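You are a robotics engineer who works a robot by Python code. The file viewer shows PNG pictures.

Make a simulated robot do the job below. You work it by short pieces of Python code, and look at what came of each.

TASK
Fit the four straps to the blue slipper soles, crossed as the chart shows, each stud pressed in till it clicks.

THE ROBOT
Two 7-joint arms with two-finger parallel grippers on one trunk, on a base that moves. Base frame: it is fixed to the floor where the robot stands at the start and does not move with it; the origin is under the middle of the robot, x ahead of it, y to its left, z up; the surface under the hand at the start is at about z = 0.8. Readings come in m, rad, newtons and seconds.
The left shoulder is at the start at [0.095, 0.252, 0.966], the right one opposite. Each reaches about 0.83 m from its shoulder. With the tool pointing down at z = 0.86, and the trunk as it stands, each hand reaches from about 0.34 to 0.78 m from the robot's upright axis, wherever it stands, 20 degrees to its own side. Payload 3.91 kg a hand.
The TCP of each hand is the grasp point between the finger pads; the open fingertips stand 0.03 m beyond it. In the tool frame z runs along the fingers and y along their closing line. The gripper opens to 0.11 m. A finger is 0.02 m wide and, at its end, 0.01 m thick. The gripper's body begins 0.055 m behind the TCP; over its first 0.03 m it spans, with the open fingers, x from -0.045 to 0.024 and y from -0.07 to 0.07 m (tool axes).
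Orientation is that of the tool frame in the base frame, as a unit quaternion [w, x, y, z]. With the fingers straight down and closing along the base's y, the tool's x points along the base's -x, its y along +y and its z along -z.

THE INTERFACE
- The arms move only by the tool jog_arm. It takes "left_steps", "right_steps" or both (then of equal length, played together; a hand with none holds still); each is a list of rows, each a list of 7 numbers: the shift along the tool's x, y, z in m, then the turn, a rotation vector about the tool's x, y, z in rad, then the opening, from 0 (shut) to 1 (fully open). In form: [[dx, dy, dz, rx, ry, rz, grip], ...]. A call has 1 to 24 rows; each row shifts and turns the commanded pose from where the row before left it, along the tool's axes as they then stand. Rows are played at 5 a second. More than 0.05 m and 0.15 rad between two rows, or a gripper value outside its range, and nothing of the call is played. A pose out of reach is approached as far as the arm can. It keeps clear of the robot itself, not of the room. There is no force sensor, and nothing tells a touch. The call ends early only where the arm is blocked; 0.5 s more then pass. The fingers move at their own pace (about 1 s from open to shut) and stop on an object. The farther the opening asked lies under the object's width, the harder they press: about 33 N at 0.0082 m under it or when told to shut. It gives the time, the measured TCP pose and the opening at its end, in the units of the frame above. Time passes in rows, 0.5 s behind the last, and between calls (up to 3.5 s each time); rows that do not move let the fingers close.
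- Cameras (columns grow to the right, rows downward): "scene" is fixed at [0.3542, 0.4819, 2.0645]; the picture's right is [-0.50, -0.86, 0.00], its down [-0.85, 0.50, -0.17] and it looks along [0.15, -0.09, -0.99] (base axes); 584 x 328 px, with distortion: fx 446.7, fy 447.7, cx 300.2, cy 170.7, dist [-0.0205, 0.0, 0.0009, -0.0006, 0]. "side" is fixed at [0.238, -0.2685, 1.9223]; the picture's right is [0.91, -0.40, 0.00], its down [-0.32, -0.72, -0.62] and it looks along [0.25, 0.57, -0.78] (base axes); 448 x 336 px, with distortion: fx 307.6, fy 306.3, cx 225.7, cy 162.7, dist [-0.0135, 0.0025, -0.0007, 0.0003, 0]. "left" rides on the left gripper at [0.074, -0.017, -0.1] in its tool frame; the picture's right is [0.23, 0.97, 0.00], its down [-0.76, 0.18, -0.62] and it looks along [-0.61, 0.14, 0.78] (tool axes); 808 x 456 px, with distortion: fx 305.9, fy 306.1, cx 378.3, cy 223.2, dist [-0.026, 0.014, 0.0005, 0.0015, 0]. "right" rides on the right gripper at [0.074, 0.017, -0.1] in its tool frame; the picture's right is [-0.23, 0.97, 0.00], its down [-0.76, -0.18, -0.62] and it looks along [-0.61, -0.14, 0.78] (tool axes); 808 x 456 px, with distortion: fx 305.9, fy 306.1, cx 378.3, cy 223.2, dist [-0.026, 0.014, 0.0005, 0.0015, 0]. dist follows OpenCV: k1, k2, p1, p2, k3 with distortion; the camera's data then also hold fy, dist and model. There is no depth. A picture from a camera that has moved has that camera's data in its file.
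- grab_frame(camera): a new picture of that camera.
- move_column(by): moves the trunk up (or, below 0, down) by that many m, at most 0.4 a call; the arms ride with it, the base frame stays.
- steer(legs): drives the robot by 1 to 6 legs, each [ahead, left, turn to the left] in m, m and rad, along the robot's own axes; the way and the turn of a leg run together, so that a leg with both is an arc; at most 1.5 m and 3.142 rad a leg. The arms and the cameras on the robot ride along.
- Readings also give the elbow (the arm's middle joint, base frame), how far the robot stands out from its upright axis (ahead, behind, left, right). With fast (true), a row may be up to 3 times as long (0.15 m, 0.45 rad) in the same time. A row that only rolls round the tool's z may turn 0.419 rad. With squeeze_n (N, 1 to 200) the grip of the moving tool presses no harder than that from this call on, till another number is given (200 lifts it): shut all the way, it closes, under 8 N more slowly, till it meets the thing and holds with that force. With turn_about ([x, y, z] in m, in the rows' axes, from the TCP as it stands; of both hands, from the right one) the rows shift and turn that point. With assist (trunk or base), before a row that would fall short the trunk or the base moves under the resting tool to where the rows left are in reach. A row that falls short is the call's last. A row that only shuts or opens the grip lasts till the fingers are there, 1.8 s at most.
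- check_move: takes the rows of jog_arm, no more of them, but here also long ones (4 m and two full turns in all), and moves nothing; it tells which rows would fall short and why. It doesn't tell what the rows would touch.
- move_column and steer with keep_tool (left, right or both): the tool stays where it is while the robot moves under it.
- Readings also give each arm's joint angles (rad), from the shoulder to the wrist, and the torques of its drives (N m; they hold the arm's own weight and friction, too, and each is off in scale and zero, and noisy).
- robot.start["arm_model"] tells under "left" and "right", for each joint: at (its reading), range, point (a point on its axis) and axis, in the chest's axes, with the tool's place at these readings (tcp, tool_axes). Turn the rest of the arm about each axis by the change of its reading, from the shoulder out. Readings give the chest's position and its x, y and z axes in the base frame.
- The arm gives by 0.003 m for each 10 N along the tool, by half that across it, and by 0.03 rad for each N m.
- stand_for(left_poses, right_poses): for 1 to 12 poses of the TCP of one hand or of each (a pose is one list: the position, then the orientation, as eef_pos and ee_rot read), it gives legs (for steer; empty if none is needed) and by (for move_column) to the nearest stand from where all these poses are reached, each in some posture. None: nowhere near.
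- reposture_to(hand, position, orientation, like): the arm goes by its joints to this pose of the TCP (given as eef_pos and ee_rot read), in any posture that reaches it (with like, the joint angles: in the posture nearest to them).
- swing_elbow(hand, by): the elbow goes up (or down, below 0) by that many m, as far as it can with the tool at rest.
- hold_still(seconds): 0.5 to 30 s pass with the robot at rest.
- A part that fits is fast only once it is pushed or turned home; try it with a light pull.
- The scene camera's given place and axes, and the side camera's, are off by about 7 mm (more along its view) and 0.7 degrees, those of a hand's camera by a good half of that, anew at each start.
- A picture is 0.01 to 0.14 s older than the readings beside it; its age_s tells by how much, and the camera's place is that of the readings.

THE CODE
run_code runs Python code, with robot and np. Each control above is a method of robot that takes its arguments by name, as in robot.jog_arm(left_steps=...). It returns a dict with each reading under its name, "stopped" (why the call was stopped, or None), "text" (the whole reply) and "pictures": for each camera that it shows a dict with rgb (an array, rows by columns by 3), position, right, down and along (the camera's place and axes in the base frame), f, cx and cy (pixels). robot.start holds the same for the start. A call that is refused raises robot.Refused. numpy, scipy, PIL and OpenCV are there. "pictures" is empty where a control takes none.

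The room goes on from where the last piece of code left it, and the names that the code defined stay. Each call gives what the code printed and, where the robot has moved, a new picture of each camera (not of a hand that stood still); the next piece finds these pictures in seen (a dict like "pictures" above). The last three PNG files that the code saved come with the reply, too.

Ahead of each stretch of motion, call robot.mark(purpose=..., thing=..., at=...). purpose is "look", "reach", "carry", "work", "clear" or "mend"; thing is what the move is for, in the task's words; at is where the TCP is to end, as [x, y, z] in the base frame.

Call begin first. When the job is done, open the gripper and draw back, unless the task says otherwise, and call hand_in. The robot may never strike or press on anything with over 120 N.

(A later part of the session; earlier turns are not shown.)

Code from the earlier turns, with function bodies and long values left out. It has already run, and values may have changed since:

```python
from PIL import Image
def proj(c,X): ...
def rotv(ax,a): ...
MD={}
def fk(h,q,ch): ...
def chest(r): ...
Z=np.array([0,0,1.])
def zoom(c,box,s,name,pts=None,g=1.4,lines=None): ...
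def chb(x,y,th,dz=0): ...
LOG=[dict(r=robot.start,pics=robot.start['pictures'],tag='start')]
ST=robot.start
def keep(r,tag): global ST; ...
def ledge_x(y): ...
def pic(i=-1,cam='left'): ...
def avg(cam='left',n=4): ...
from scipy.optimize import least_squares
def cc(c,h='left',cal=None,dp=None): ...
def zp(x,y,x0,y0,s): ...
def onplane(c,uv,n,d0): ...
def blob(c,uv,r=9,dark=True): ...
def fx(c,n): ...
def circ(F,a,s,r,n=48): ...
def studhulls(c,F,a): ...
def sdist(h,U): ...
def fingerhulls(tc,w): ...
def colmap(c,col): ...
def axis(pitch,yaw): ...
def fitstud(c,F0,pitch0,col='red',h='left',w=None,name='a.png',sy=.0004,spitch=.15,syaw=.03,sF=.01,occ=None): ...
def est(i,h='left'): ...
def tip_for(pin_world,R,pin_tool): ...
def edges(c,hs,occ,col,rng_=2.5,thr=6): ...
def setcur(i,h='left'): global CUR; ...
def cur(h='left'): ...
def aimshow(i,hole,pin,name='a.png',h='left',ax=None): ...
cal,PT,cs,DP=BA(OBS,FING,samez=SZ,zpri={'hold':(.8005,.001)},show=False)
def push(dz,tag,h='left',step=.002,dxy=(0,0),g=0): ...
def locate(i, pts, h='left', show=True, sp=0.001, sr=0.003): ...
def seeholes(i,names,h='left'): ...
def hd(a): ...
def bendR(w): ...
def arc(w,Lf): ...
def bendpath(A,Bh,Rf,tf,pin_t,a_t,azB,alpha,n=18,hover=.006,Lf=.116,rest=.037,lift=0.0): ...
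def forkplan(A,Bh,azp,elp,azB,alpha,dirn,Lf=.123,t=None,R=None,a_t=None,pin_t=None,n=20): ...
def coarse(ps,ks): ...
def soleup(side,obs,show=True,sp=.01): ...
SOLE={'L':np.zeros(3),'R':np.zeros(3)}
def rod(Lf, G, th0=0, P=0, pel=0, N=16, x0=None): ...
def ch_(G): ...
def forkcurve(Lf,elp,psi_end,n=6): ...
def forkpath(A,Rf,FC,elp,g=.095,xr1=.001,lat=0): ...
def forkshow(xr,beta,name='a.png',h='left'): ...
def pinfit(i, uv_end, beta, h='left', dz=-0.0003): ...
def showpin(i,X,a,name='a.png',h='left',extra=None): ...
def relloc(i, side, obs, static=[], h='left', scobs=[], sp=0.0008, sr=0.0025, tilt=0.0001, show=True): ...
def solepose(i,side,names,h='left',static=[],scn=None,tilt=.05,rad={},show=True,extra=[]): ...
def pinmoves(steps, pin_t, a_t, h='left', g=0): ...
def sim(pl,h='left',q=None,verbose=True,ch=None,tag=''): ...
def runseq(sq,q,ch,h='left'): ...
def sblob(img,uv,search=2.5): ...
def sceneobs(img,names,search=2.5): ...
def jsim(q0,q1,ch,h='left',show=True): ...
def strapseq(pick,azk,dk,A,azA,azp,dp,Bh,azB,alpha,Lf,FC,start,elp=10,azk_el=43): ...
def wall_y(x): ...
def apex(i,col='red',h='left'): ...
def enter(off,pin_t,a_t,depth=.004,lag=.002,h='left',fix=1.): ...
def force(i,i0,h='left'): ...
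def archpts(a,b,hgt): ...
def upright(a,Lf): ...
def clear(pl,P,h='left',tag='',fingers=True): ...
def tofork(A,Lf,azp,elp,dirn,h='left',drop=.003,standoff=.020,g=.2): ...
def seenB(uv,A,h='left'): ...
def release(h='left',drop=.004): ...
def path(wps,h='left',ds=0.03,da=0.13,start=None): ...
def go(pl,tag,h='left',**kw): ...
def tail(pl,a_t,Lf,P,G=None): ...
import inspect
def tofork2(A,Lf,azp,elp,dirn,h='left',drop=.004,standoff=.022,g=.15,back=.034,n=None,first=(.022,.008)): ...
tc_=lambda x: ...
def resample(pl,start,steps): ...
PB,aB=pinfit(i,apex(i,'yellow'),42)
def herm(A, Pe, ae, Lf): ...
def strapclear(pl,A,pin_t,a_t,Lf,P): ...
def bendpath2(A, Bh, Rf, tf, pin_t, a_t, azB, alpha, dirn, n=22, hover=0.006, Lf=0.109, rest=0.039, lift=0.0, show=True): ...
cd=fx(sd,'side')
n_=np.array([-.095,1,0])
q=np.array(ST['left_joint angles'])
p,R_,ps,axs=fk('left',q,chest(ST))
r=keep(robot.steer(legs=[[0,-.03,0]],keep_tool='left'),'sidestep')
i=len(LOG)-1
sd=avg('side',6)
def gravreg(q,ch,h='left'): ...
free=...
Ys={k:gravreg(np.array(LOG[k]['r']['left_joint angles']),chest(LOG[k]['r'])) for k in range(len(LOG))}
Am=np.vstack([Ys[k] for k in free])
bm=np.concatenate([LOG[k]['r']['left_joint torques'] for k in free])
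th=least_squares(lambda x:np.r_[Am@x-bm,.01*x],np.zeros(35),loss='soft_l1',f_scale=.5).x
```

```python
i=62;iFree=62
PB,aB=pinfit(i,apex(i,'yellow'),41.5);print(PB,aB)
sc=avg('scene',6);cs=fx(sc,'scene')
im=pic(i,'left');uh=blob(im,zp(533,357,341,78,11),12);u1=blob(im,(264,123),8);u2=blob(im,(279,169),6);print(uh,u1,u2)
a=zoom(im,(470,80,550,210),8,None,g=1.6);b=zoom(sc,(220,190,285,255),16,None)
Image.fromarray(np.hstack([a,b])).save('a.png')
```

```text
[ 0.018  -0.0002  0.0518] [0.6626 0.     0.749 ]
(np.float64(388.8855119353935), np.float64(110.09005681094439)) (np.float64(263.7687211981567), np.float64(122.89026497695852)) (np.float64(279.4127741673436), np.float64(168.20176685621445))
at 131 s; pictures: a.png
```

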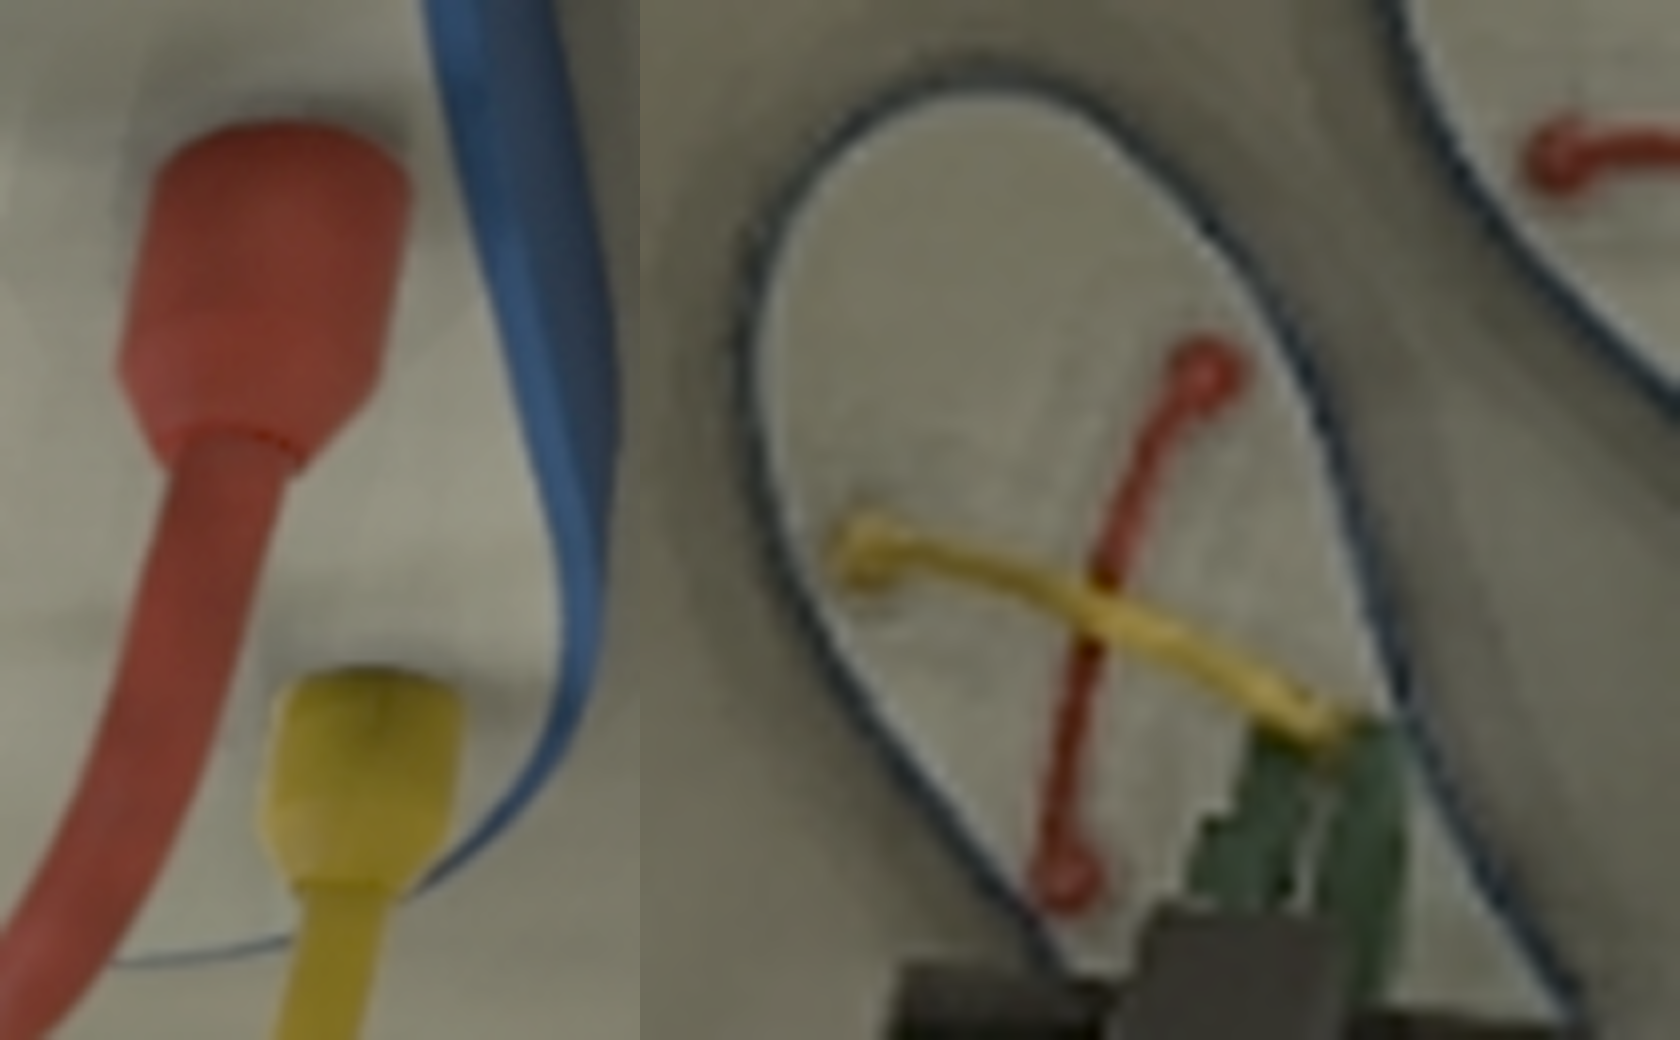

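```python
S_old=SOLE['L'].copy()
z_=lambda x,y:np.array(zp(x,y,470,80,8))
def scol(k,x,y,x0,y0,s): return (cs,k,np.array(zp(x,y,x0,y0,s))+proj(cs,PT[k])[0]-proj(cs,PT[k]+Z*.01)[0],.35)
sco=[scol('Lfr',1207-640,377,220,190,16),scol('Lrl',1066-640,877,220,190,16),scol('Lfl',872-640,553,220,190,16)]
ob=[('Lrr',uh,.3),('Lrl',z_(284,186),.8),('Lrl',z_(249,378),.8,.012),('Lfl',z_(372,704),.8),('Lfl',z_(357,821),.8,.012)]
for tilt in(1e-4,.05):
    SOLE['L']=S_old.copy()
    p,R=relloc(i,'L',ob,static=[(PT['Rrl'],u1,.5),(PT['Rfr'],u2,.5)],scobs=sco,tilt=tilt)
    P=p+R@PB;off=P-PT['Lrr'];print('off',off,'axis',R@aB,PT['Lrr'])
c=cc(im,'left',None,DP[i])
zoom(im,(350,80,550,210),7,'a.png',g=1.6,lines=[np.vstack([q,q[:1]]) for k in('Lrl','Lfl','Lfr') for q in studhulls(c,PT[k],-Z)[1:]]+[proj(c,circ(PT['Lrr'],Z,0,.0035))])
```

```text
sole [ 0.0114  0.0008 -0.0302  0.      0.     -0.    ] hand [ 0.7  0.2  0.   1.7 -1.1  1.5] res [-0.4  0.1 -0.3 -0.8  1.1 -0.2 -0.3 -0.2 -0.7  4.   0.5 -0.1  0.9 -0.4 -0.2 -2.5 -0.6  1.6 -1.8  0.6]
off [-0.005   0.0022  0.008 ] axis [-0.0312 -0.0385 -0.9988] [0.4281 0.5379 0.818 ]
sole [ 0.0116  0.0007 -0.0292  0.0022  0.0181 -0.001 ] hand [ 0.9  0.1 -0.2  0.5 -0.1  1.8] res [-0.2 -0.1 -0.5 -0.4  0.8  0.4 -0.1 -2.1 -0.5  2.1  0.4  0.2  0.8 -0.1 -0.1 -2.6 -0.5  1.3 -1.6  0.5]
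off [-0.0052  0.0023  0.0082] axis [-0.0322 -0.0397 -0.9987] [0.4284 0.5377 0.8175]
at 131 s; pictures: a.png
```

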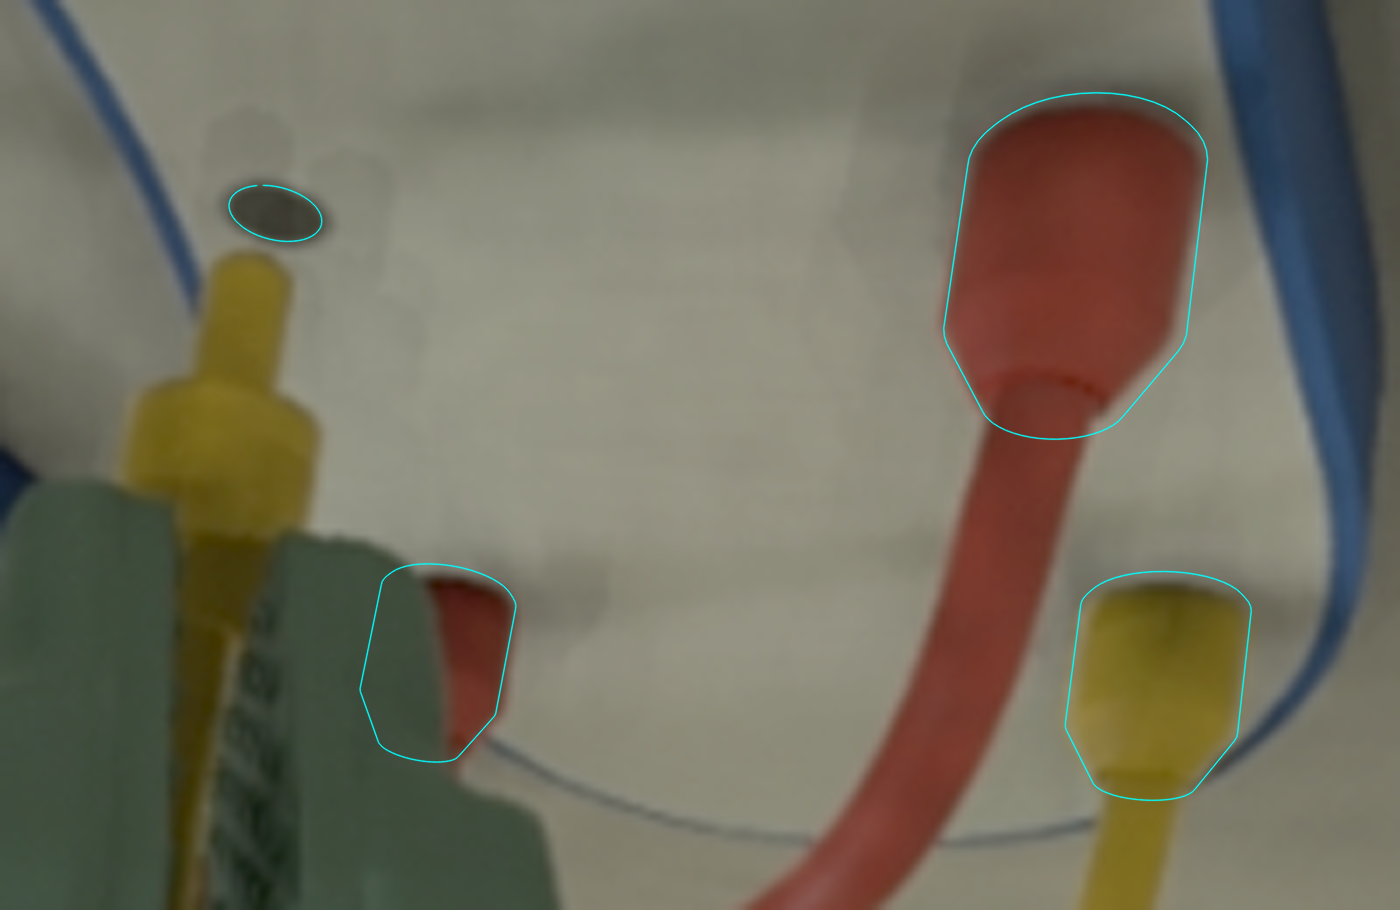

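```python
SOLE['L']=S_old.copy();p,R=relloc(i,'L',ob,static=[(PT['Rrl'],u1,.5),(PT['Rfr'],u2,.5)],scobs=sco,show=False);off=p+R@PB-PT['Lrr']
pl=pinmoves([([-off[0]*.6,-off[1]*.6,-.0012],.5),([-off[0],-off[1],-(off[2]-.0045)],1)],PB,aB)
sim(pl)
robot.mark(purpose='carry',thing='second yellow stud to the left sole rear-right hole',at=tc_(pl[-1]))
go(pl,'aim3b');i=len(LOG)-1;LOG[i]['pics']['left']=avg('left',6)
def resid(i): return np.round(np.array(LOG[i]['r']['left_joint torques'])-gravreg(np.array(LOG[i]['r']['left_joint angles']),chest(LOG[i]['r']))@th,1)
print(resid(i),showpin(i,PB,aB))
im=pic(i,'left');zoom(im,(470,80,550,210),8,'b.png',g=1.6)
```

```text
n 2 err 0.0000 margin 0.64 (j5) ledge 0.235 wall 0.031 bodyz 0.899 camz 0.881 armz 0.958 q [ 1.45  1.73 -0.75  1.72  2.21 -1.07 -0.84] el [0.01 0.56 1.  ]
63 aim3b tip [0.4275 0.5384 0.8491] err mm [ 0.  -0.1 -1.7] rot [-0.007  0.002 -0.004] open 0.0054 q [1.443, 1.735, -0.749, 1.719, 2.217, -1.072, -0.848] elbow [0.0052, 0.5619, 1.004]
[ 0.1  0.4 -0.1 -0.1  0.   0.1 -0.1] (340, 78)
at 132 s; pictures: scene, left, side, a.png, b.png
```

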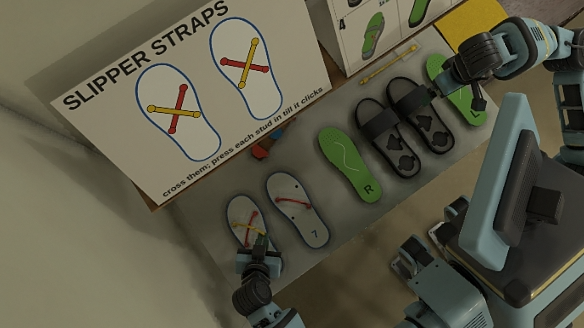

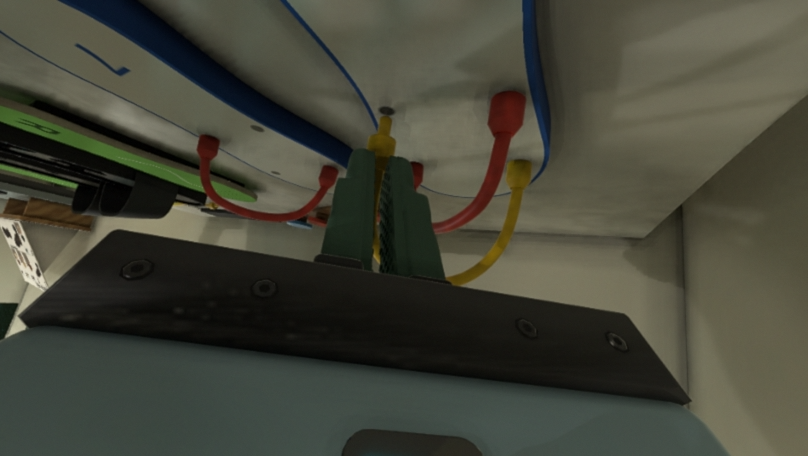

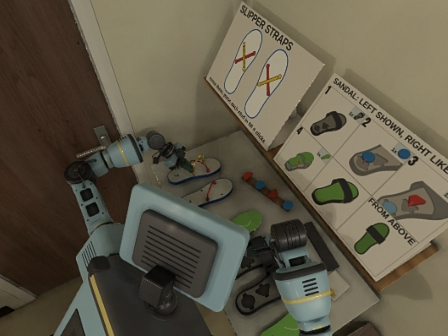

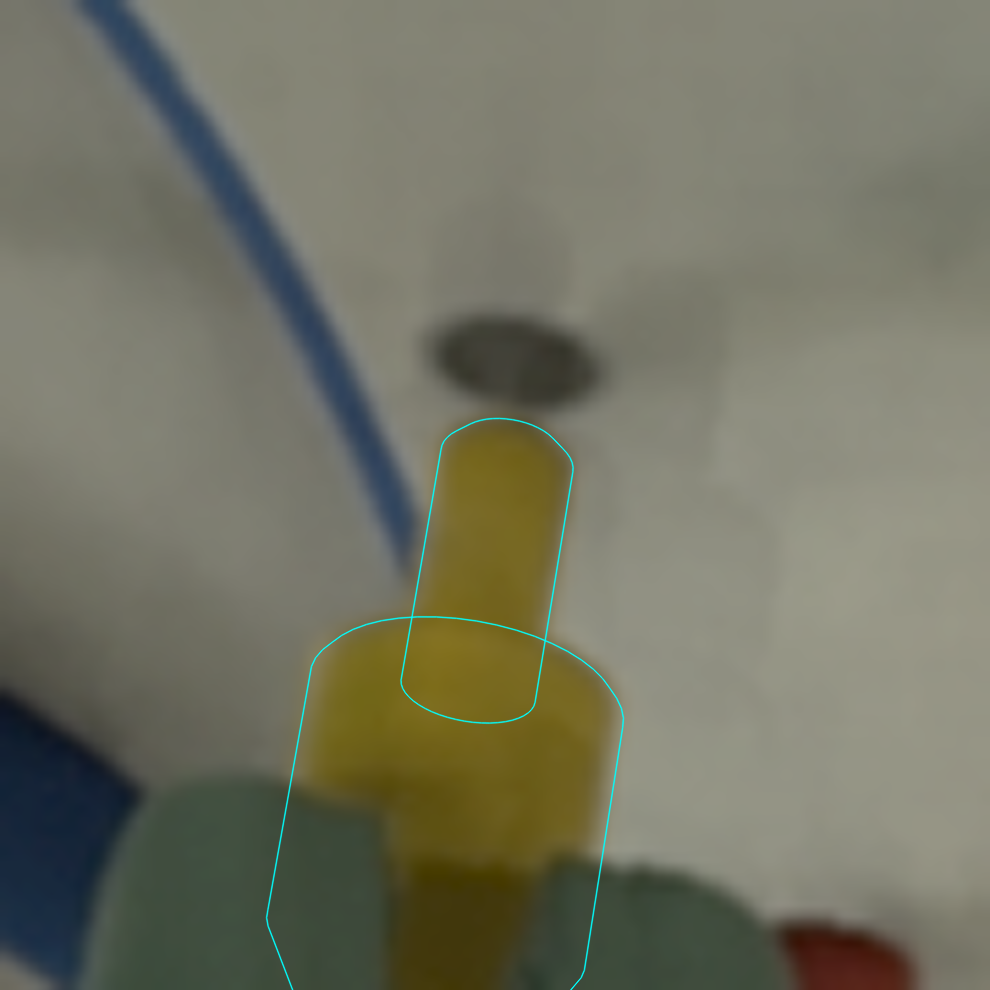

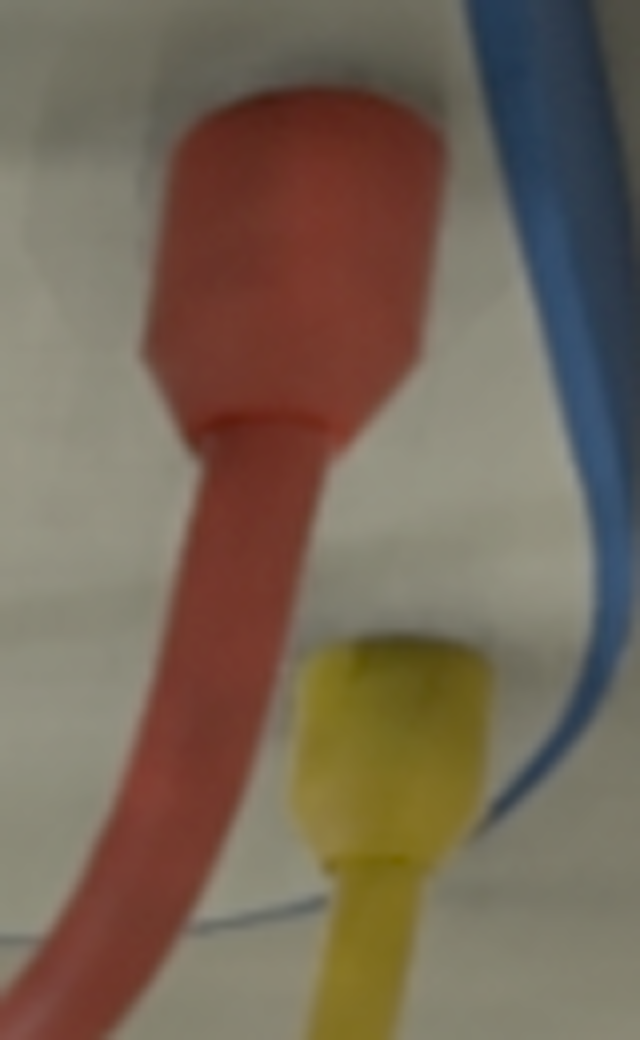

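```python
i=63;iFree=63
sc=avg('scene',6);cs=fx(sc,'scene')
uh=np.array(zp(514,362,340,78,11));ub=blob(im,uh-[0,1],9);u1=blob(im,(257,128),8);u2=blob(im,(275,173),6);print(uh,ub,u1,u2)
ob=[('Lrr',uh,.3),('Lrl',z_(311,152),.8),('Lrl',z_(281,355),.8,.012),('Lfl',z_(398,668),.8),('Lfl',z_(386,793),.8,.012)]
S_old=SOLE['L'].copy()
for tilt in(.05,1e-4):
    SOLE['L']=S_old.copy()
    p,R=relloc(i,'L',ob,static=[(PT['Rrl'],u1,.5),(PT['Rfr'],u2,.5)],tilt=tilt)
    P=p+R@PB;off=P-PT['Lrr'];print('off',off,'axis',R@aB,PT['Lrr'])
```

```text
[386.2727 110.4545] (np.float64(386.28483331843773), np.float64(112.96576995263204)) (np.float64(256.72287952007997), np.float64(128.04254846414486)) (np.float64(275.2465735328115), np.float64(172.45259090458734))
sole [ 0.0125  0.0002 -0.0273  0.0028  0.0161 -0.0013] hand [ 0.1  0.3  0.   0.4 -0.   0.9] res [ 0.1 -0.  -1.  -0.5  0.8  0.5 -0.  -1.6 -0.   2.3 -0.3 -0.1  0.6  0. ]
off [-0.      0.0005  0.0043] axis [-0.0013 -0.0055 -1.    ] [0.4293 0.5372 0.8172]
sole [ 0.0119  0.0007 -0.0292  0.      0.     -0.    ] hand [-0.2  0.6  0.5  2.1 -1.   0.6] res [-0.3  0.3 -0.6 -0.9  1.4 -0.2 -0.1  0.1  0.   4.1 -0.2 -0.5  0.7 -0.4]
off [0.0003 0.0003 0.004 ] axis [-0.0004 -0.0038 -1.    ] [0.4287 0.5377 0.818 ]
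at 132 s; pictures: none, as the robot has not moved
```

```python
off=np.array([.0001,.0004,.0042])
pl=enter(off,PB,aB,depth=.004,lag=.0015)
go(pl,'enter3b');i=len(LOG)-1;LOG[i]['pics']['left']=avg('left',4)
print(force(i,63),resid(i),cur()[0]);showpin(i,PB,aB)
```

```text
64 enter3b tip [0.4267 0.5373 0.8426] err mm [-1.6 -1.1  2.1] rot [ 0.002 -0.007  0.003] open 0.0054 q [1.438, 1.749, -0.775, 1.735, 2.225, -1.033, -0.866] elbow [0.005, 0.5627, 1.0074]
[-0.3 -0.7 -4.6] [-1.5 -0.9 -2.2  0.2 -0.3 -0.5 -0. ] [0.427  0.5373 0.8429]
at 133 s; pictures: scene, left, side, a.png
```

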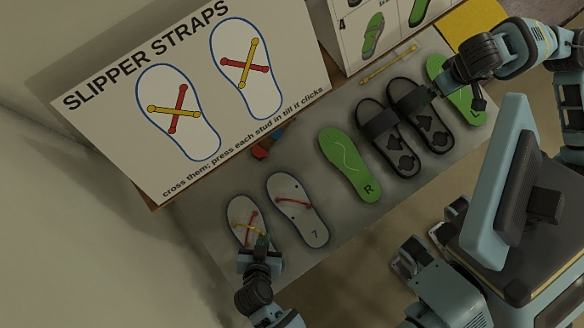

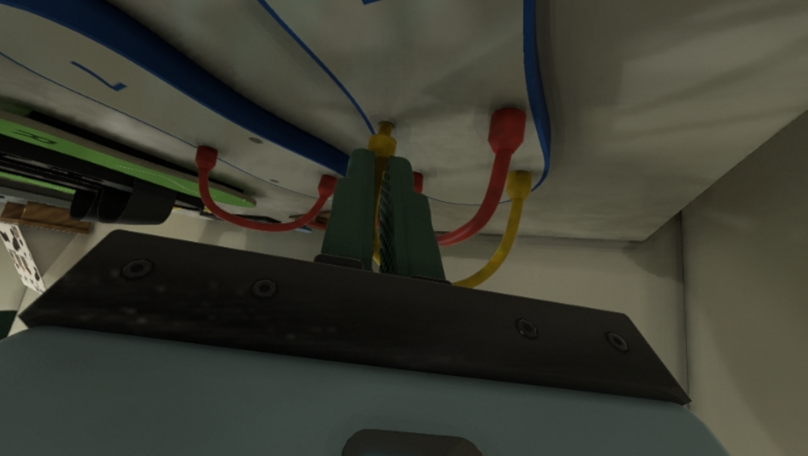

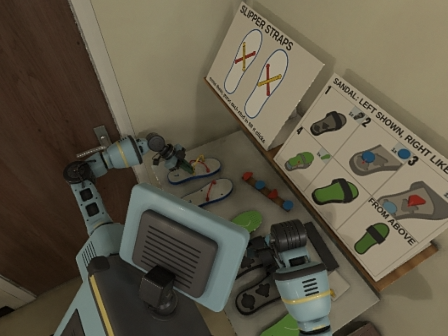

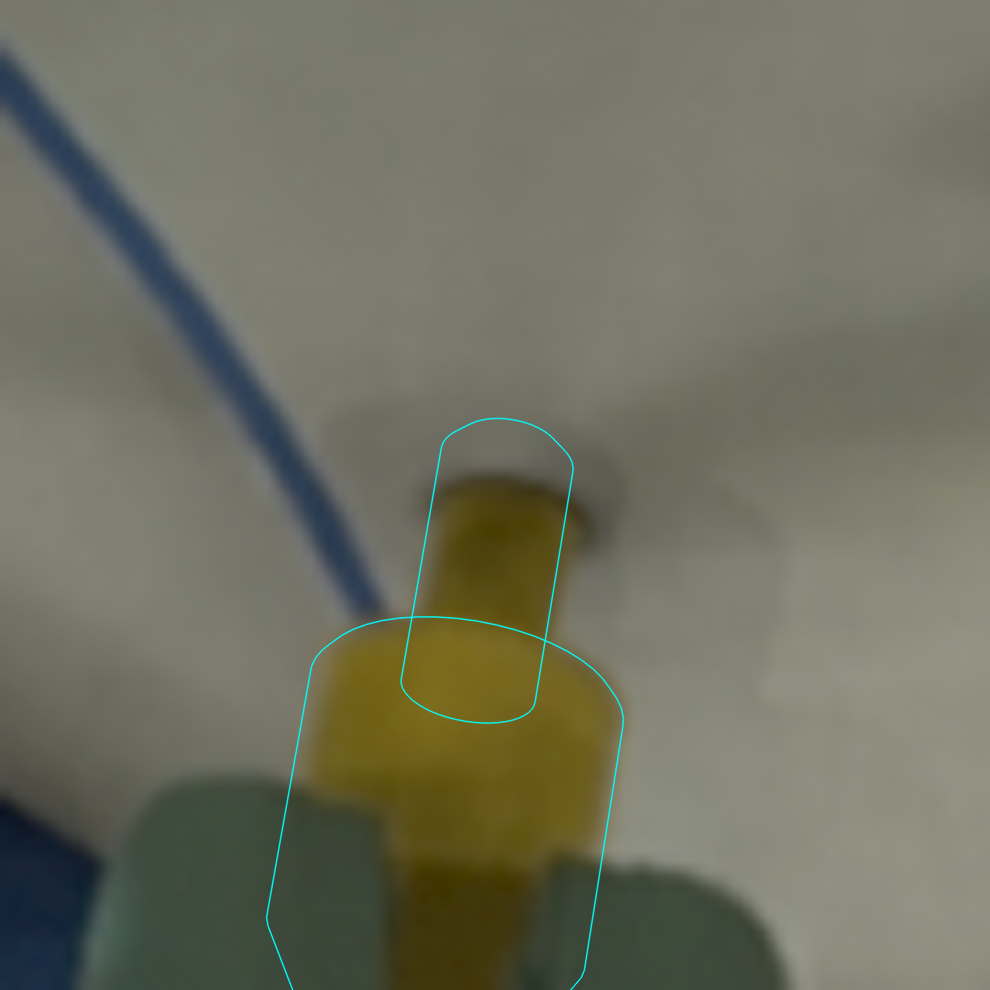

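```python
t,R=cur()
robot.mark(purpose='work',thing='press the second yellow stud home, left sole',at=[float(v) for v in t-.03*R[:,2]-Z*.008])
push(.020,'press3b',step=.0029)
i=len(LOG)-1
print(force(i,63),resid(i),cur()[0]);showpin(i,PB,aB)
```

```text
65 press3b tip [0.4259 0.5396 0.833 ] err mm [-1.1  2.3 10.1] rot [-0.005 -0.019  0.001] open 0.0053 q [1.433, 1.756, -0.815, 1.733, 2.258, -0.988, -0.916] elbow [-0.0011, 0.5602, 1.0027]
torques [-1.6, 7.3, -0.71, 0.12, -1.61, -0.85, -0.16]
[  3.5  -0.1 -22.9] [-8.5 -4.5 -9.5  1.2 -2.1 -1.3 -0.1] [0.426  0.5396 0.8344]
at 135 s; pictures: scene, left, side, a.png
```

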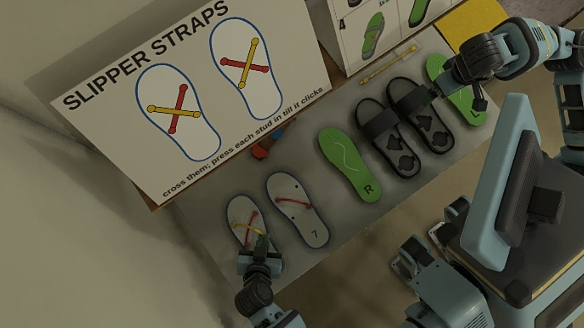

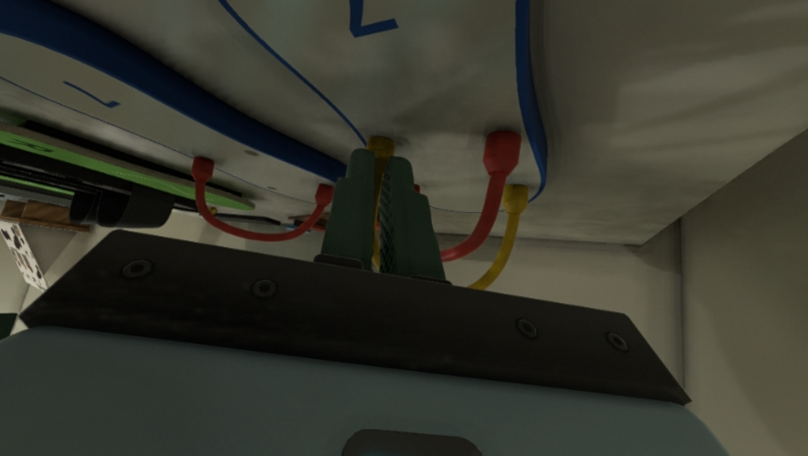

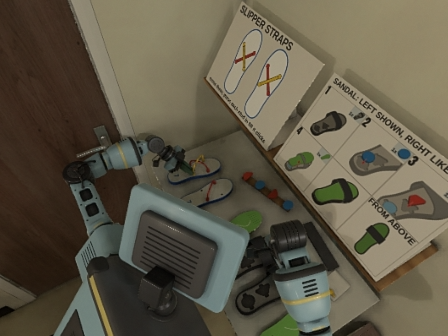

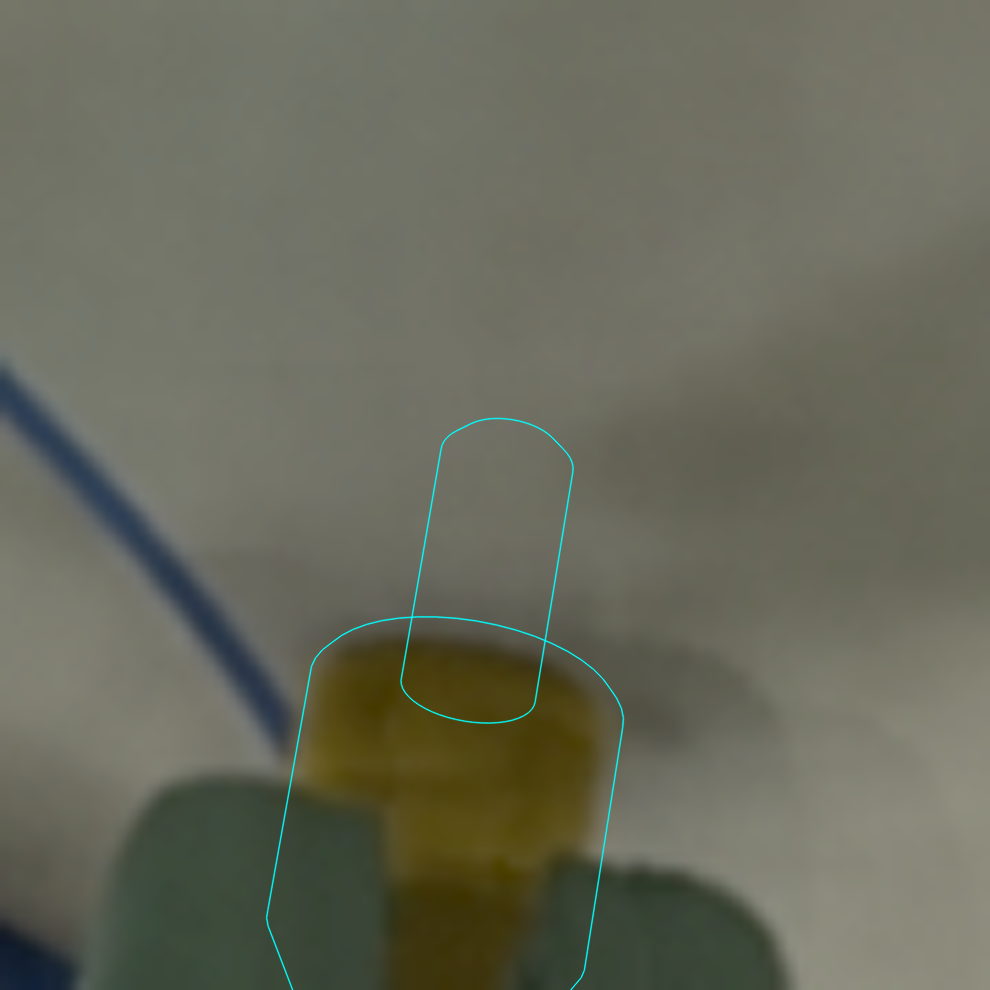

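```python
t,R=cur()
robot.mark(purpose='work',thing='check the second yellow stud with a light pull, left sole',at=[float(v) for v in t-.03*R[:,2]+Z*.005])
push(-.018,'pull3c',step=.005)
i=len(LOG)-1
print(force(i,63),resid(i),cur()[0]);showpin(i,PB,aB)
a=zoom(pic(65),(170,0,570,240),3,None);b=zoom(pic(i),(170,0,570,240),3,None);Image.fromarray(np.vstack([a,b])).save('b.png')
```

```text
66 pull3c tip [0.427  0.5391 0.8385] err mm [  1.   -0.5 -13.9] rot [0.005 0.023 0.001] open 0.0052 q [1.431, 1.745, -0.775, 1.731, 2.224, -1.033, -0.869] elbow [0.0058, 0.5619, 1.0052]
torques [8.35, 11.58, 9.45, -1.27, 0.53, 0.5, -0.09]
[-0.1 -0.2  1.3] [ 1.3 -0.2  0.7 -0.2  0.   0.1  0. ] [0.4274 0.5393 0.8397]
at 136 s; pictures: scene, left, side, a.png, b.png
```

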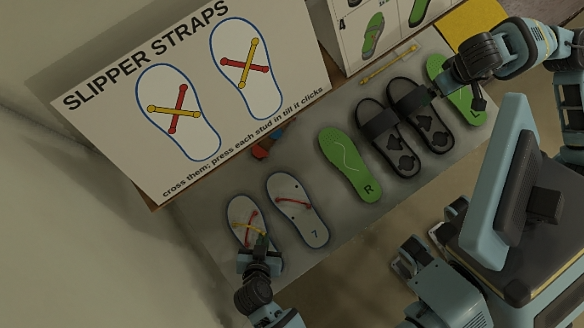

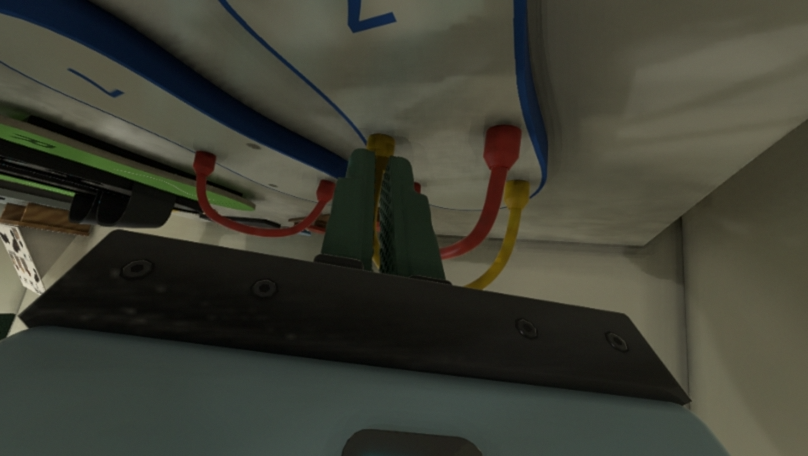

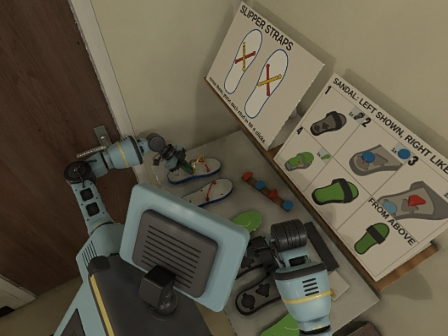

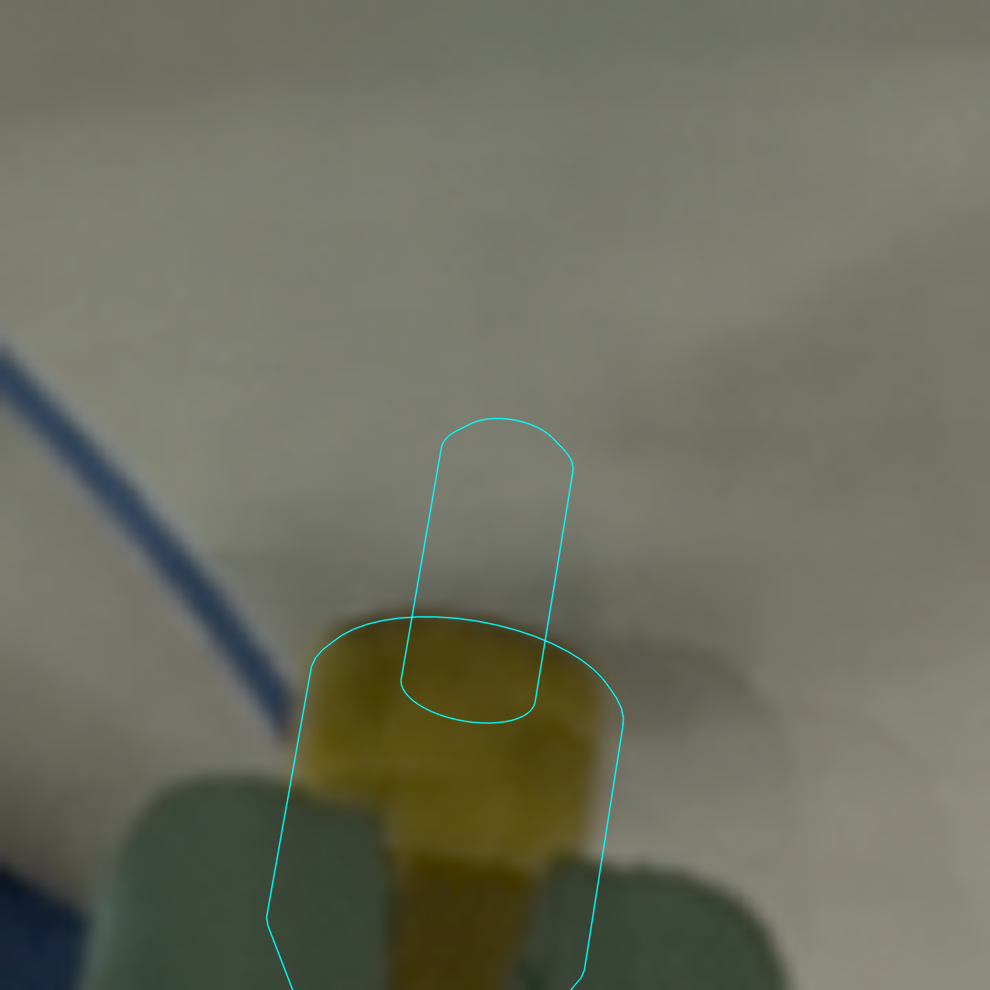

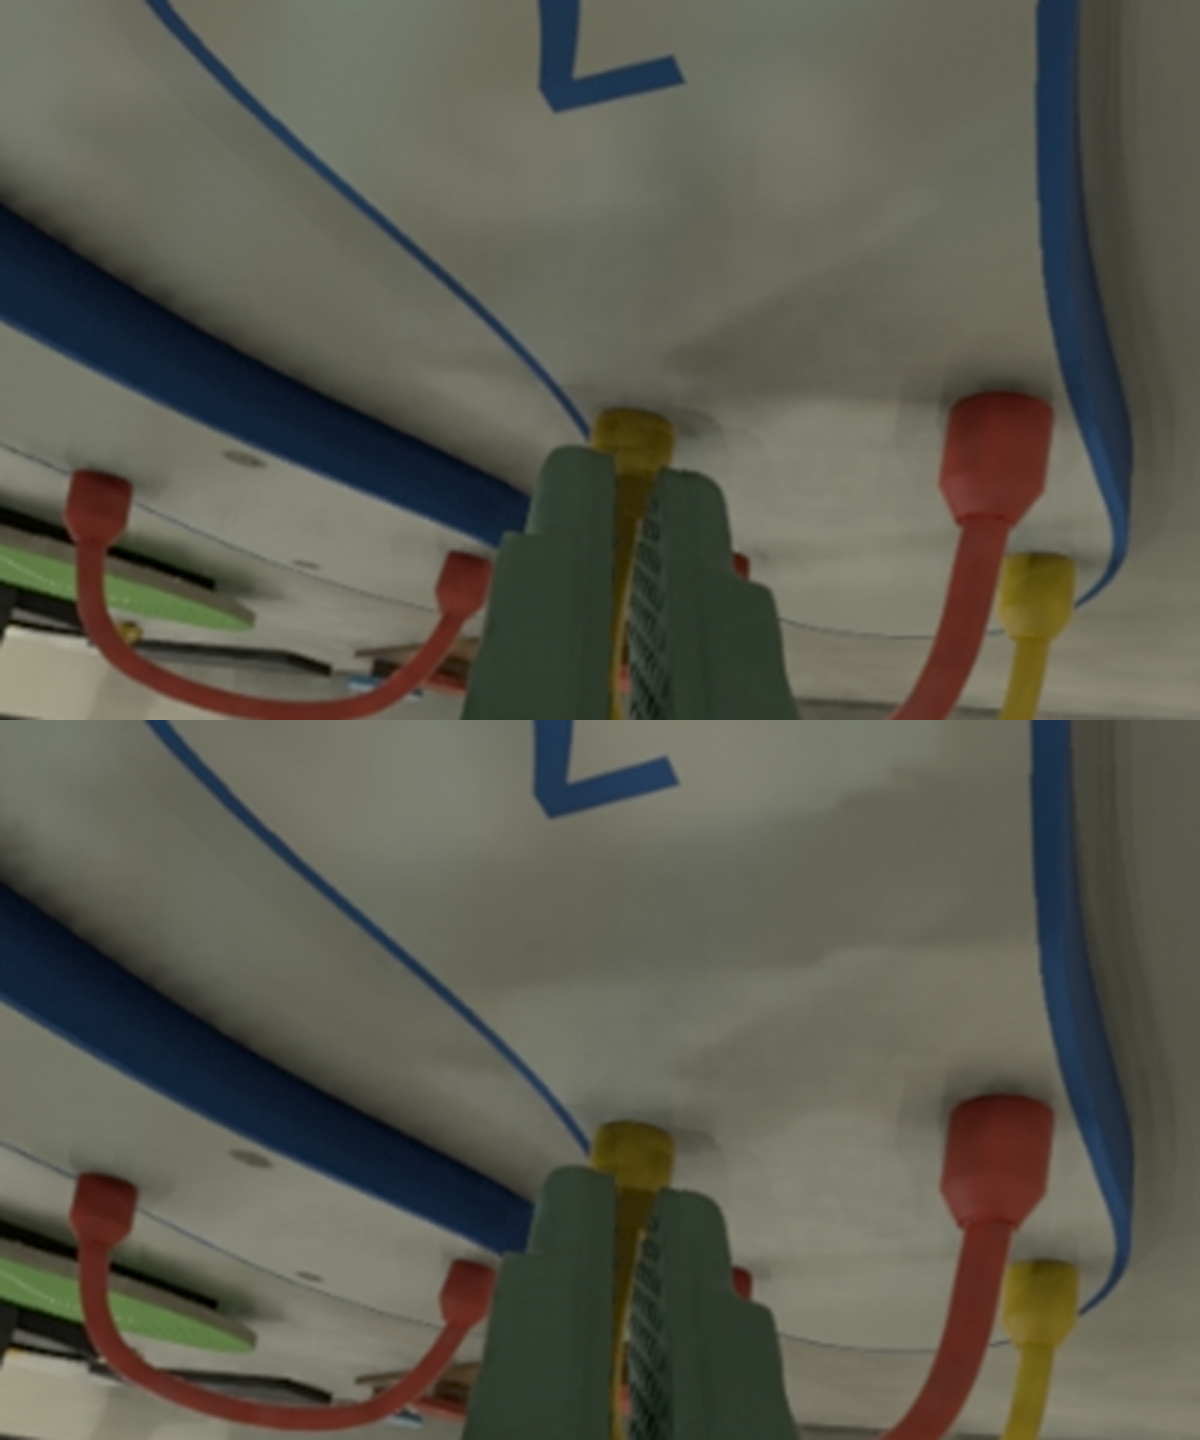

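```python
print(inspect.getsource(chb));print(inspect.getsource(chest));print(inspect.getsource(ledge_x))
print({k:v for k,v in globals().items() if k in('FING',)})
r0=robot.start['pictures']['right'];r1=LOG[62]['pics']['right']
a=zoom(r1,(320,160,540,280),6,'a.png',g=1.6)
zoom(sc,(345,30,435,100),12,'b.png')
a=zoom(pic(59),(680,200,808,260),10,None,g=1.6);b=zoom(pic(58),(620,175,748,235),10,None,g=1.6);Image.fromarray(np.vstack([a,b])).save('c.png')
```

```text
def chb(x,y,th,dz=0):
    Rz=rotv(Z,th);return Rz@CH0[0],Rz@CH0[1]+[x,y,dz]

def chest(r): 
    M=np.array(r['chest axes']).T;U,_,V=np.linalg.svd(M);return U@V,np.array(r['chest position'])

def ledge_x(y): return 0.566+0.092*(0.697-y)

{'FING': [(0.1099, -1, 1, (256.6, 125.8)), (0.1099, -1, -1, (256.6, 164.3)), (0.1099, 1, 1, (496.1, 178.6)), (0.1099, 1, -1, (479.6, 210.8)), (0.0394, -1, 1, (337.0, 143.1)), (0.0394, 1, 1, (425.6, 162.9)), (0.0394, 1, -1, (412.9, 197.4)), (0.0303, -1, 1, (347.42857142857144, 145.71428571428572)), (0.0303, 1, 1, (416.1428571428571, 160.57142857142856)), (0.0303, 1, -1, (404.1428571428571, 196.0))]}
at 136 s; pictures: a.png, b.png, c.png
```

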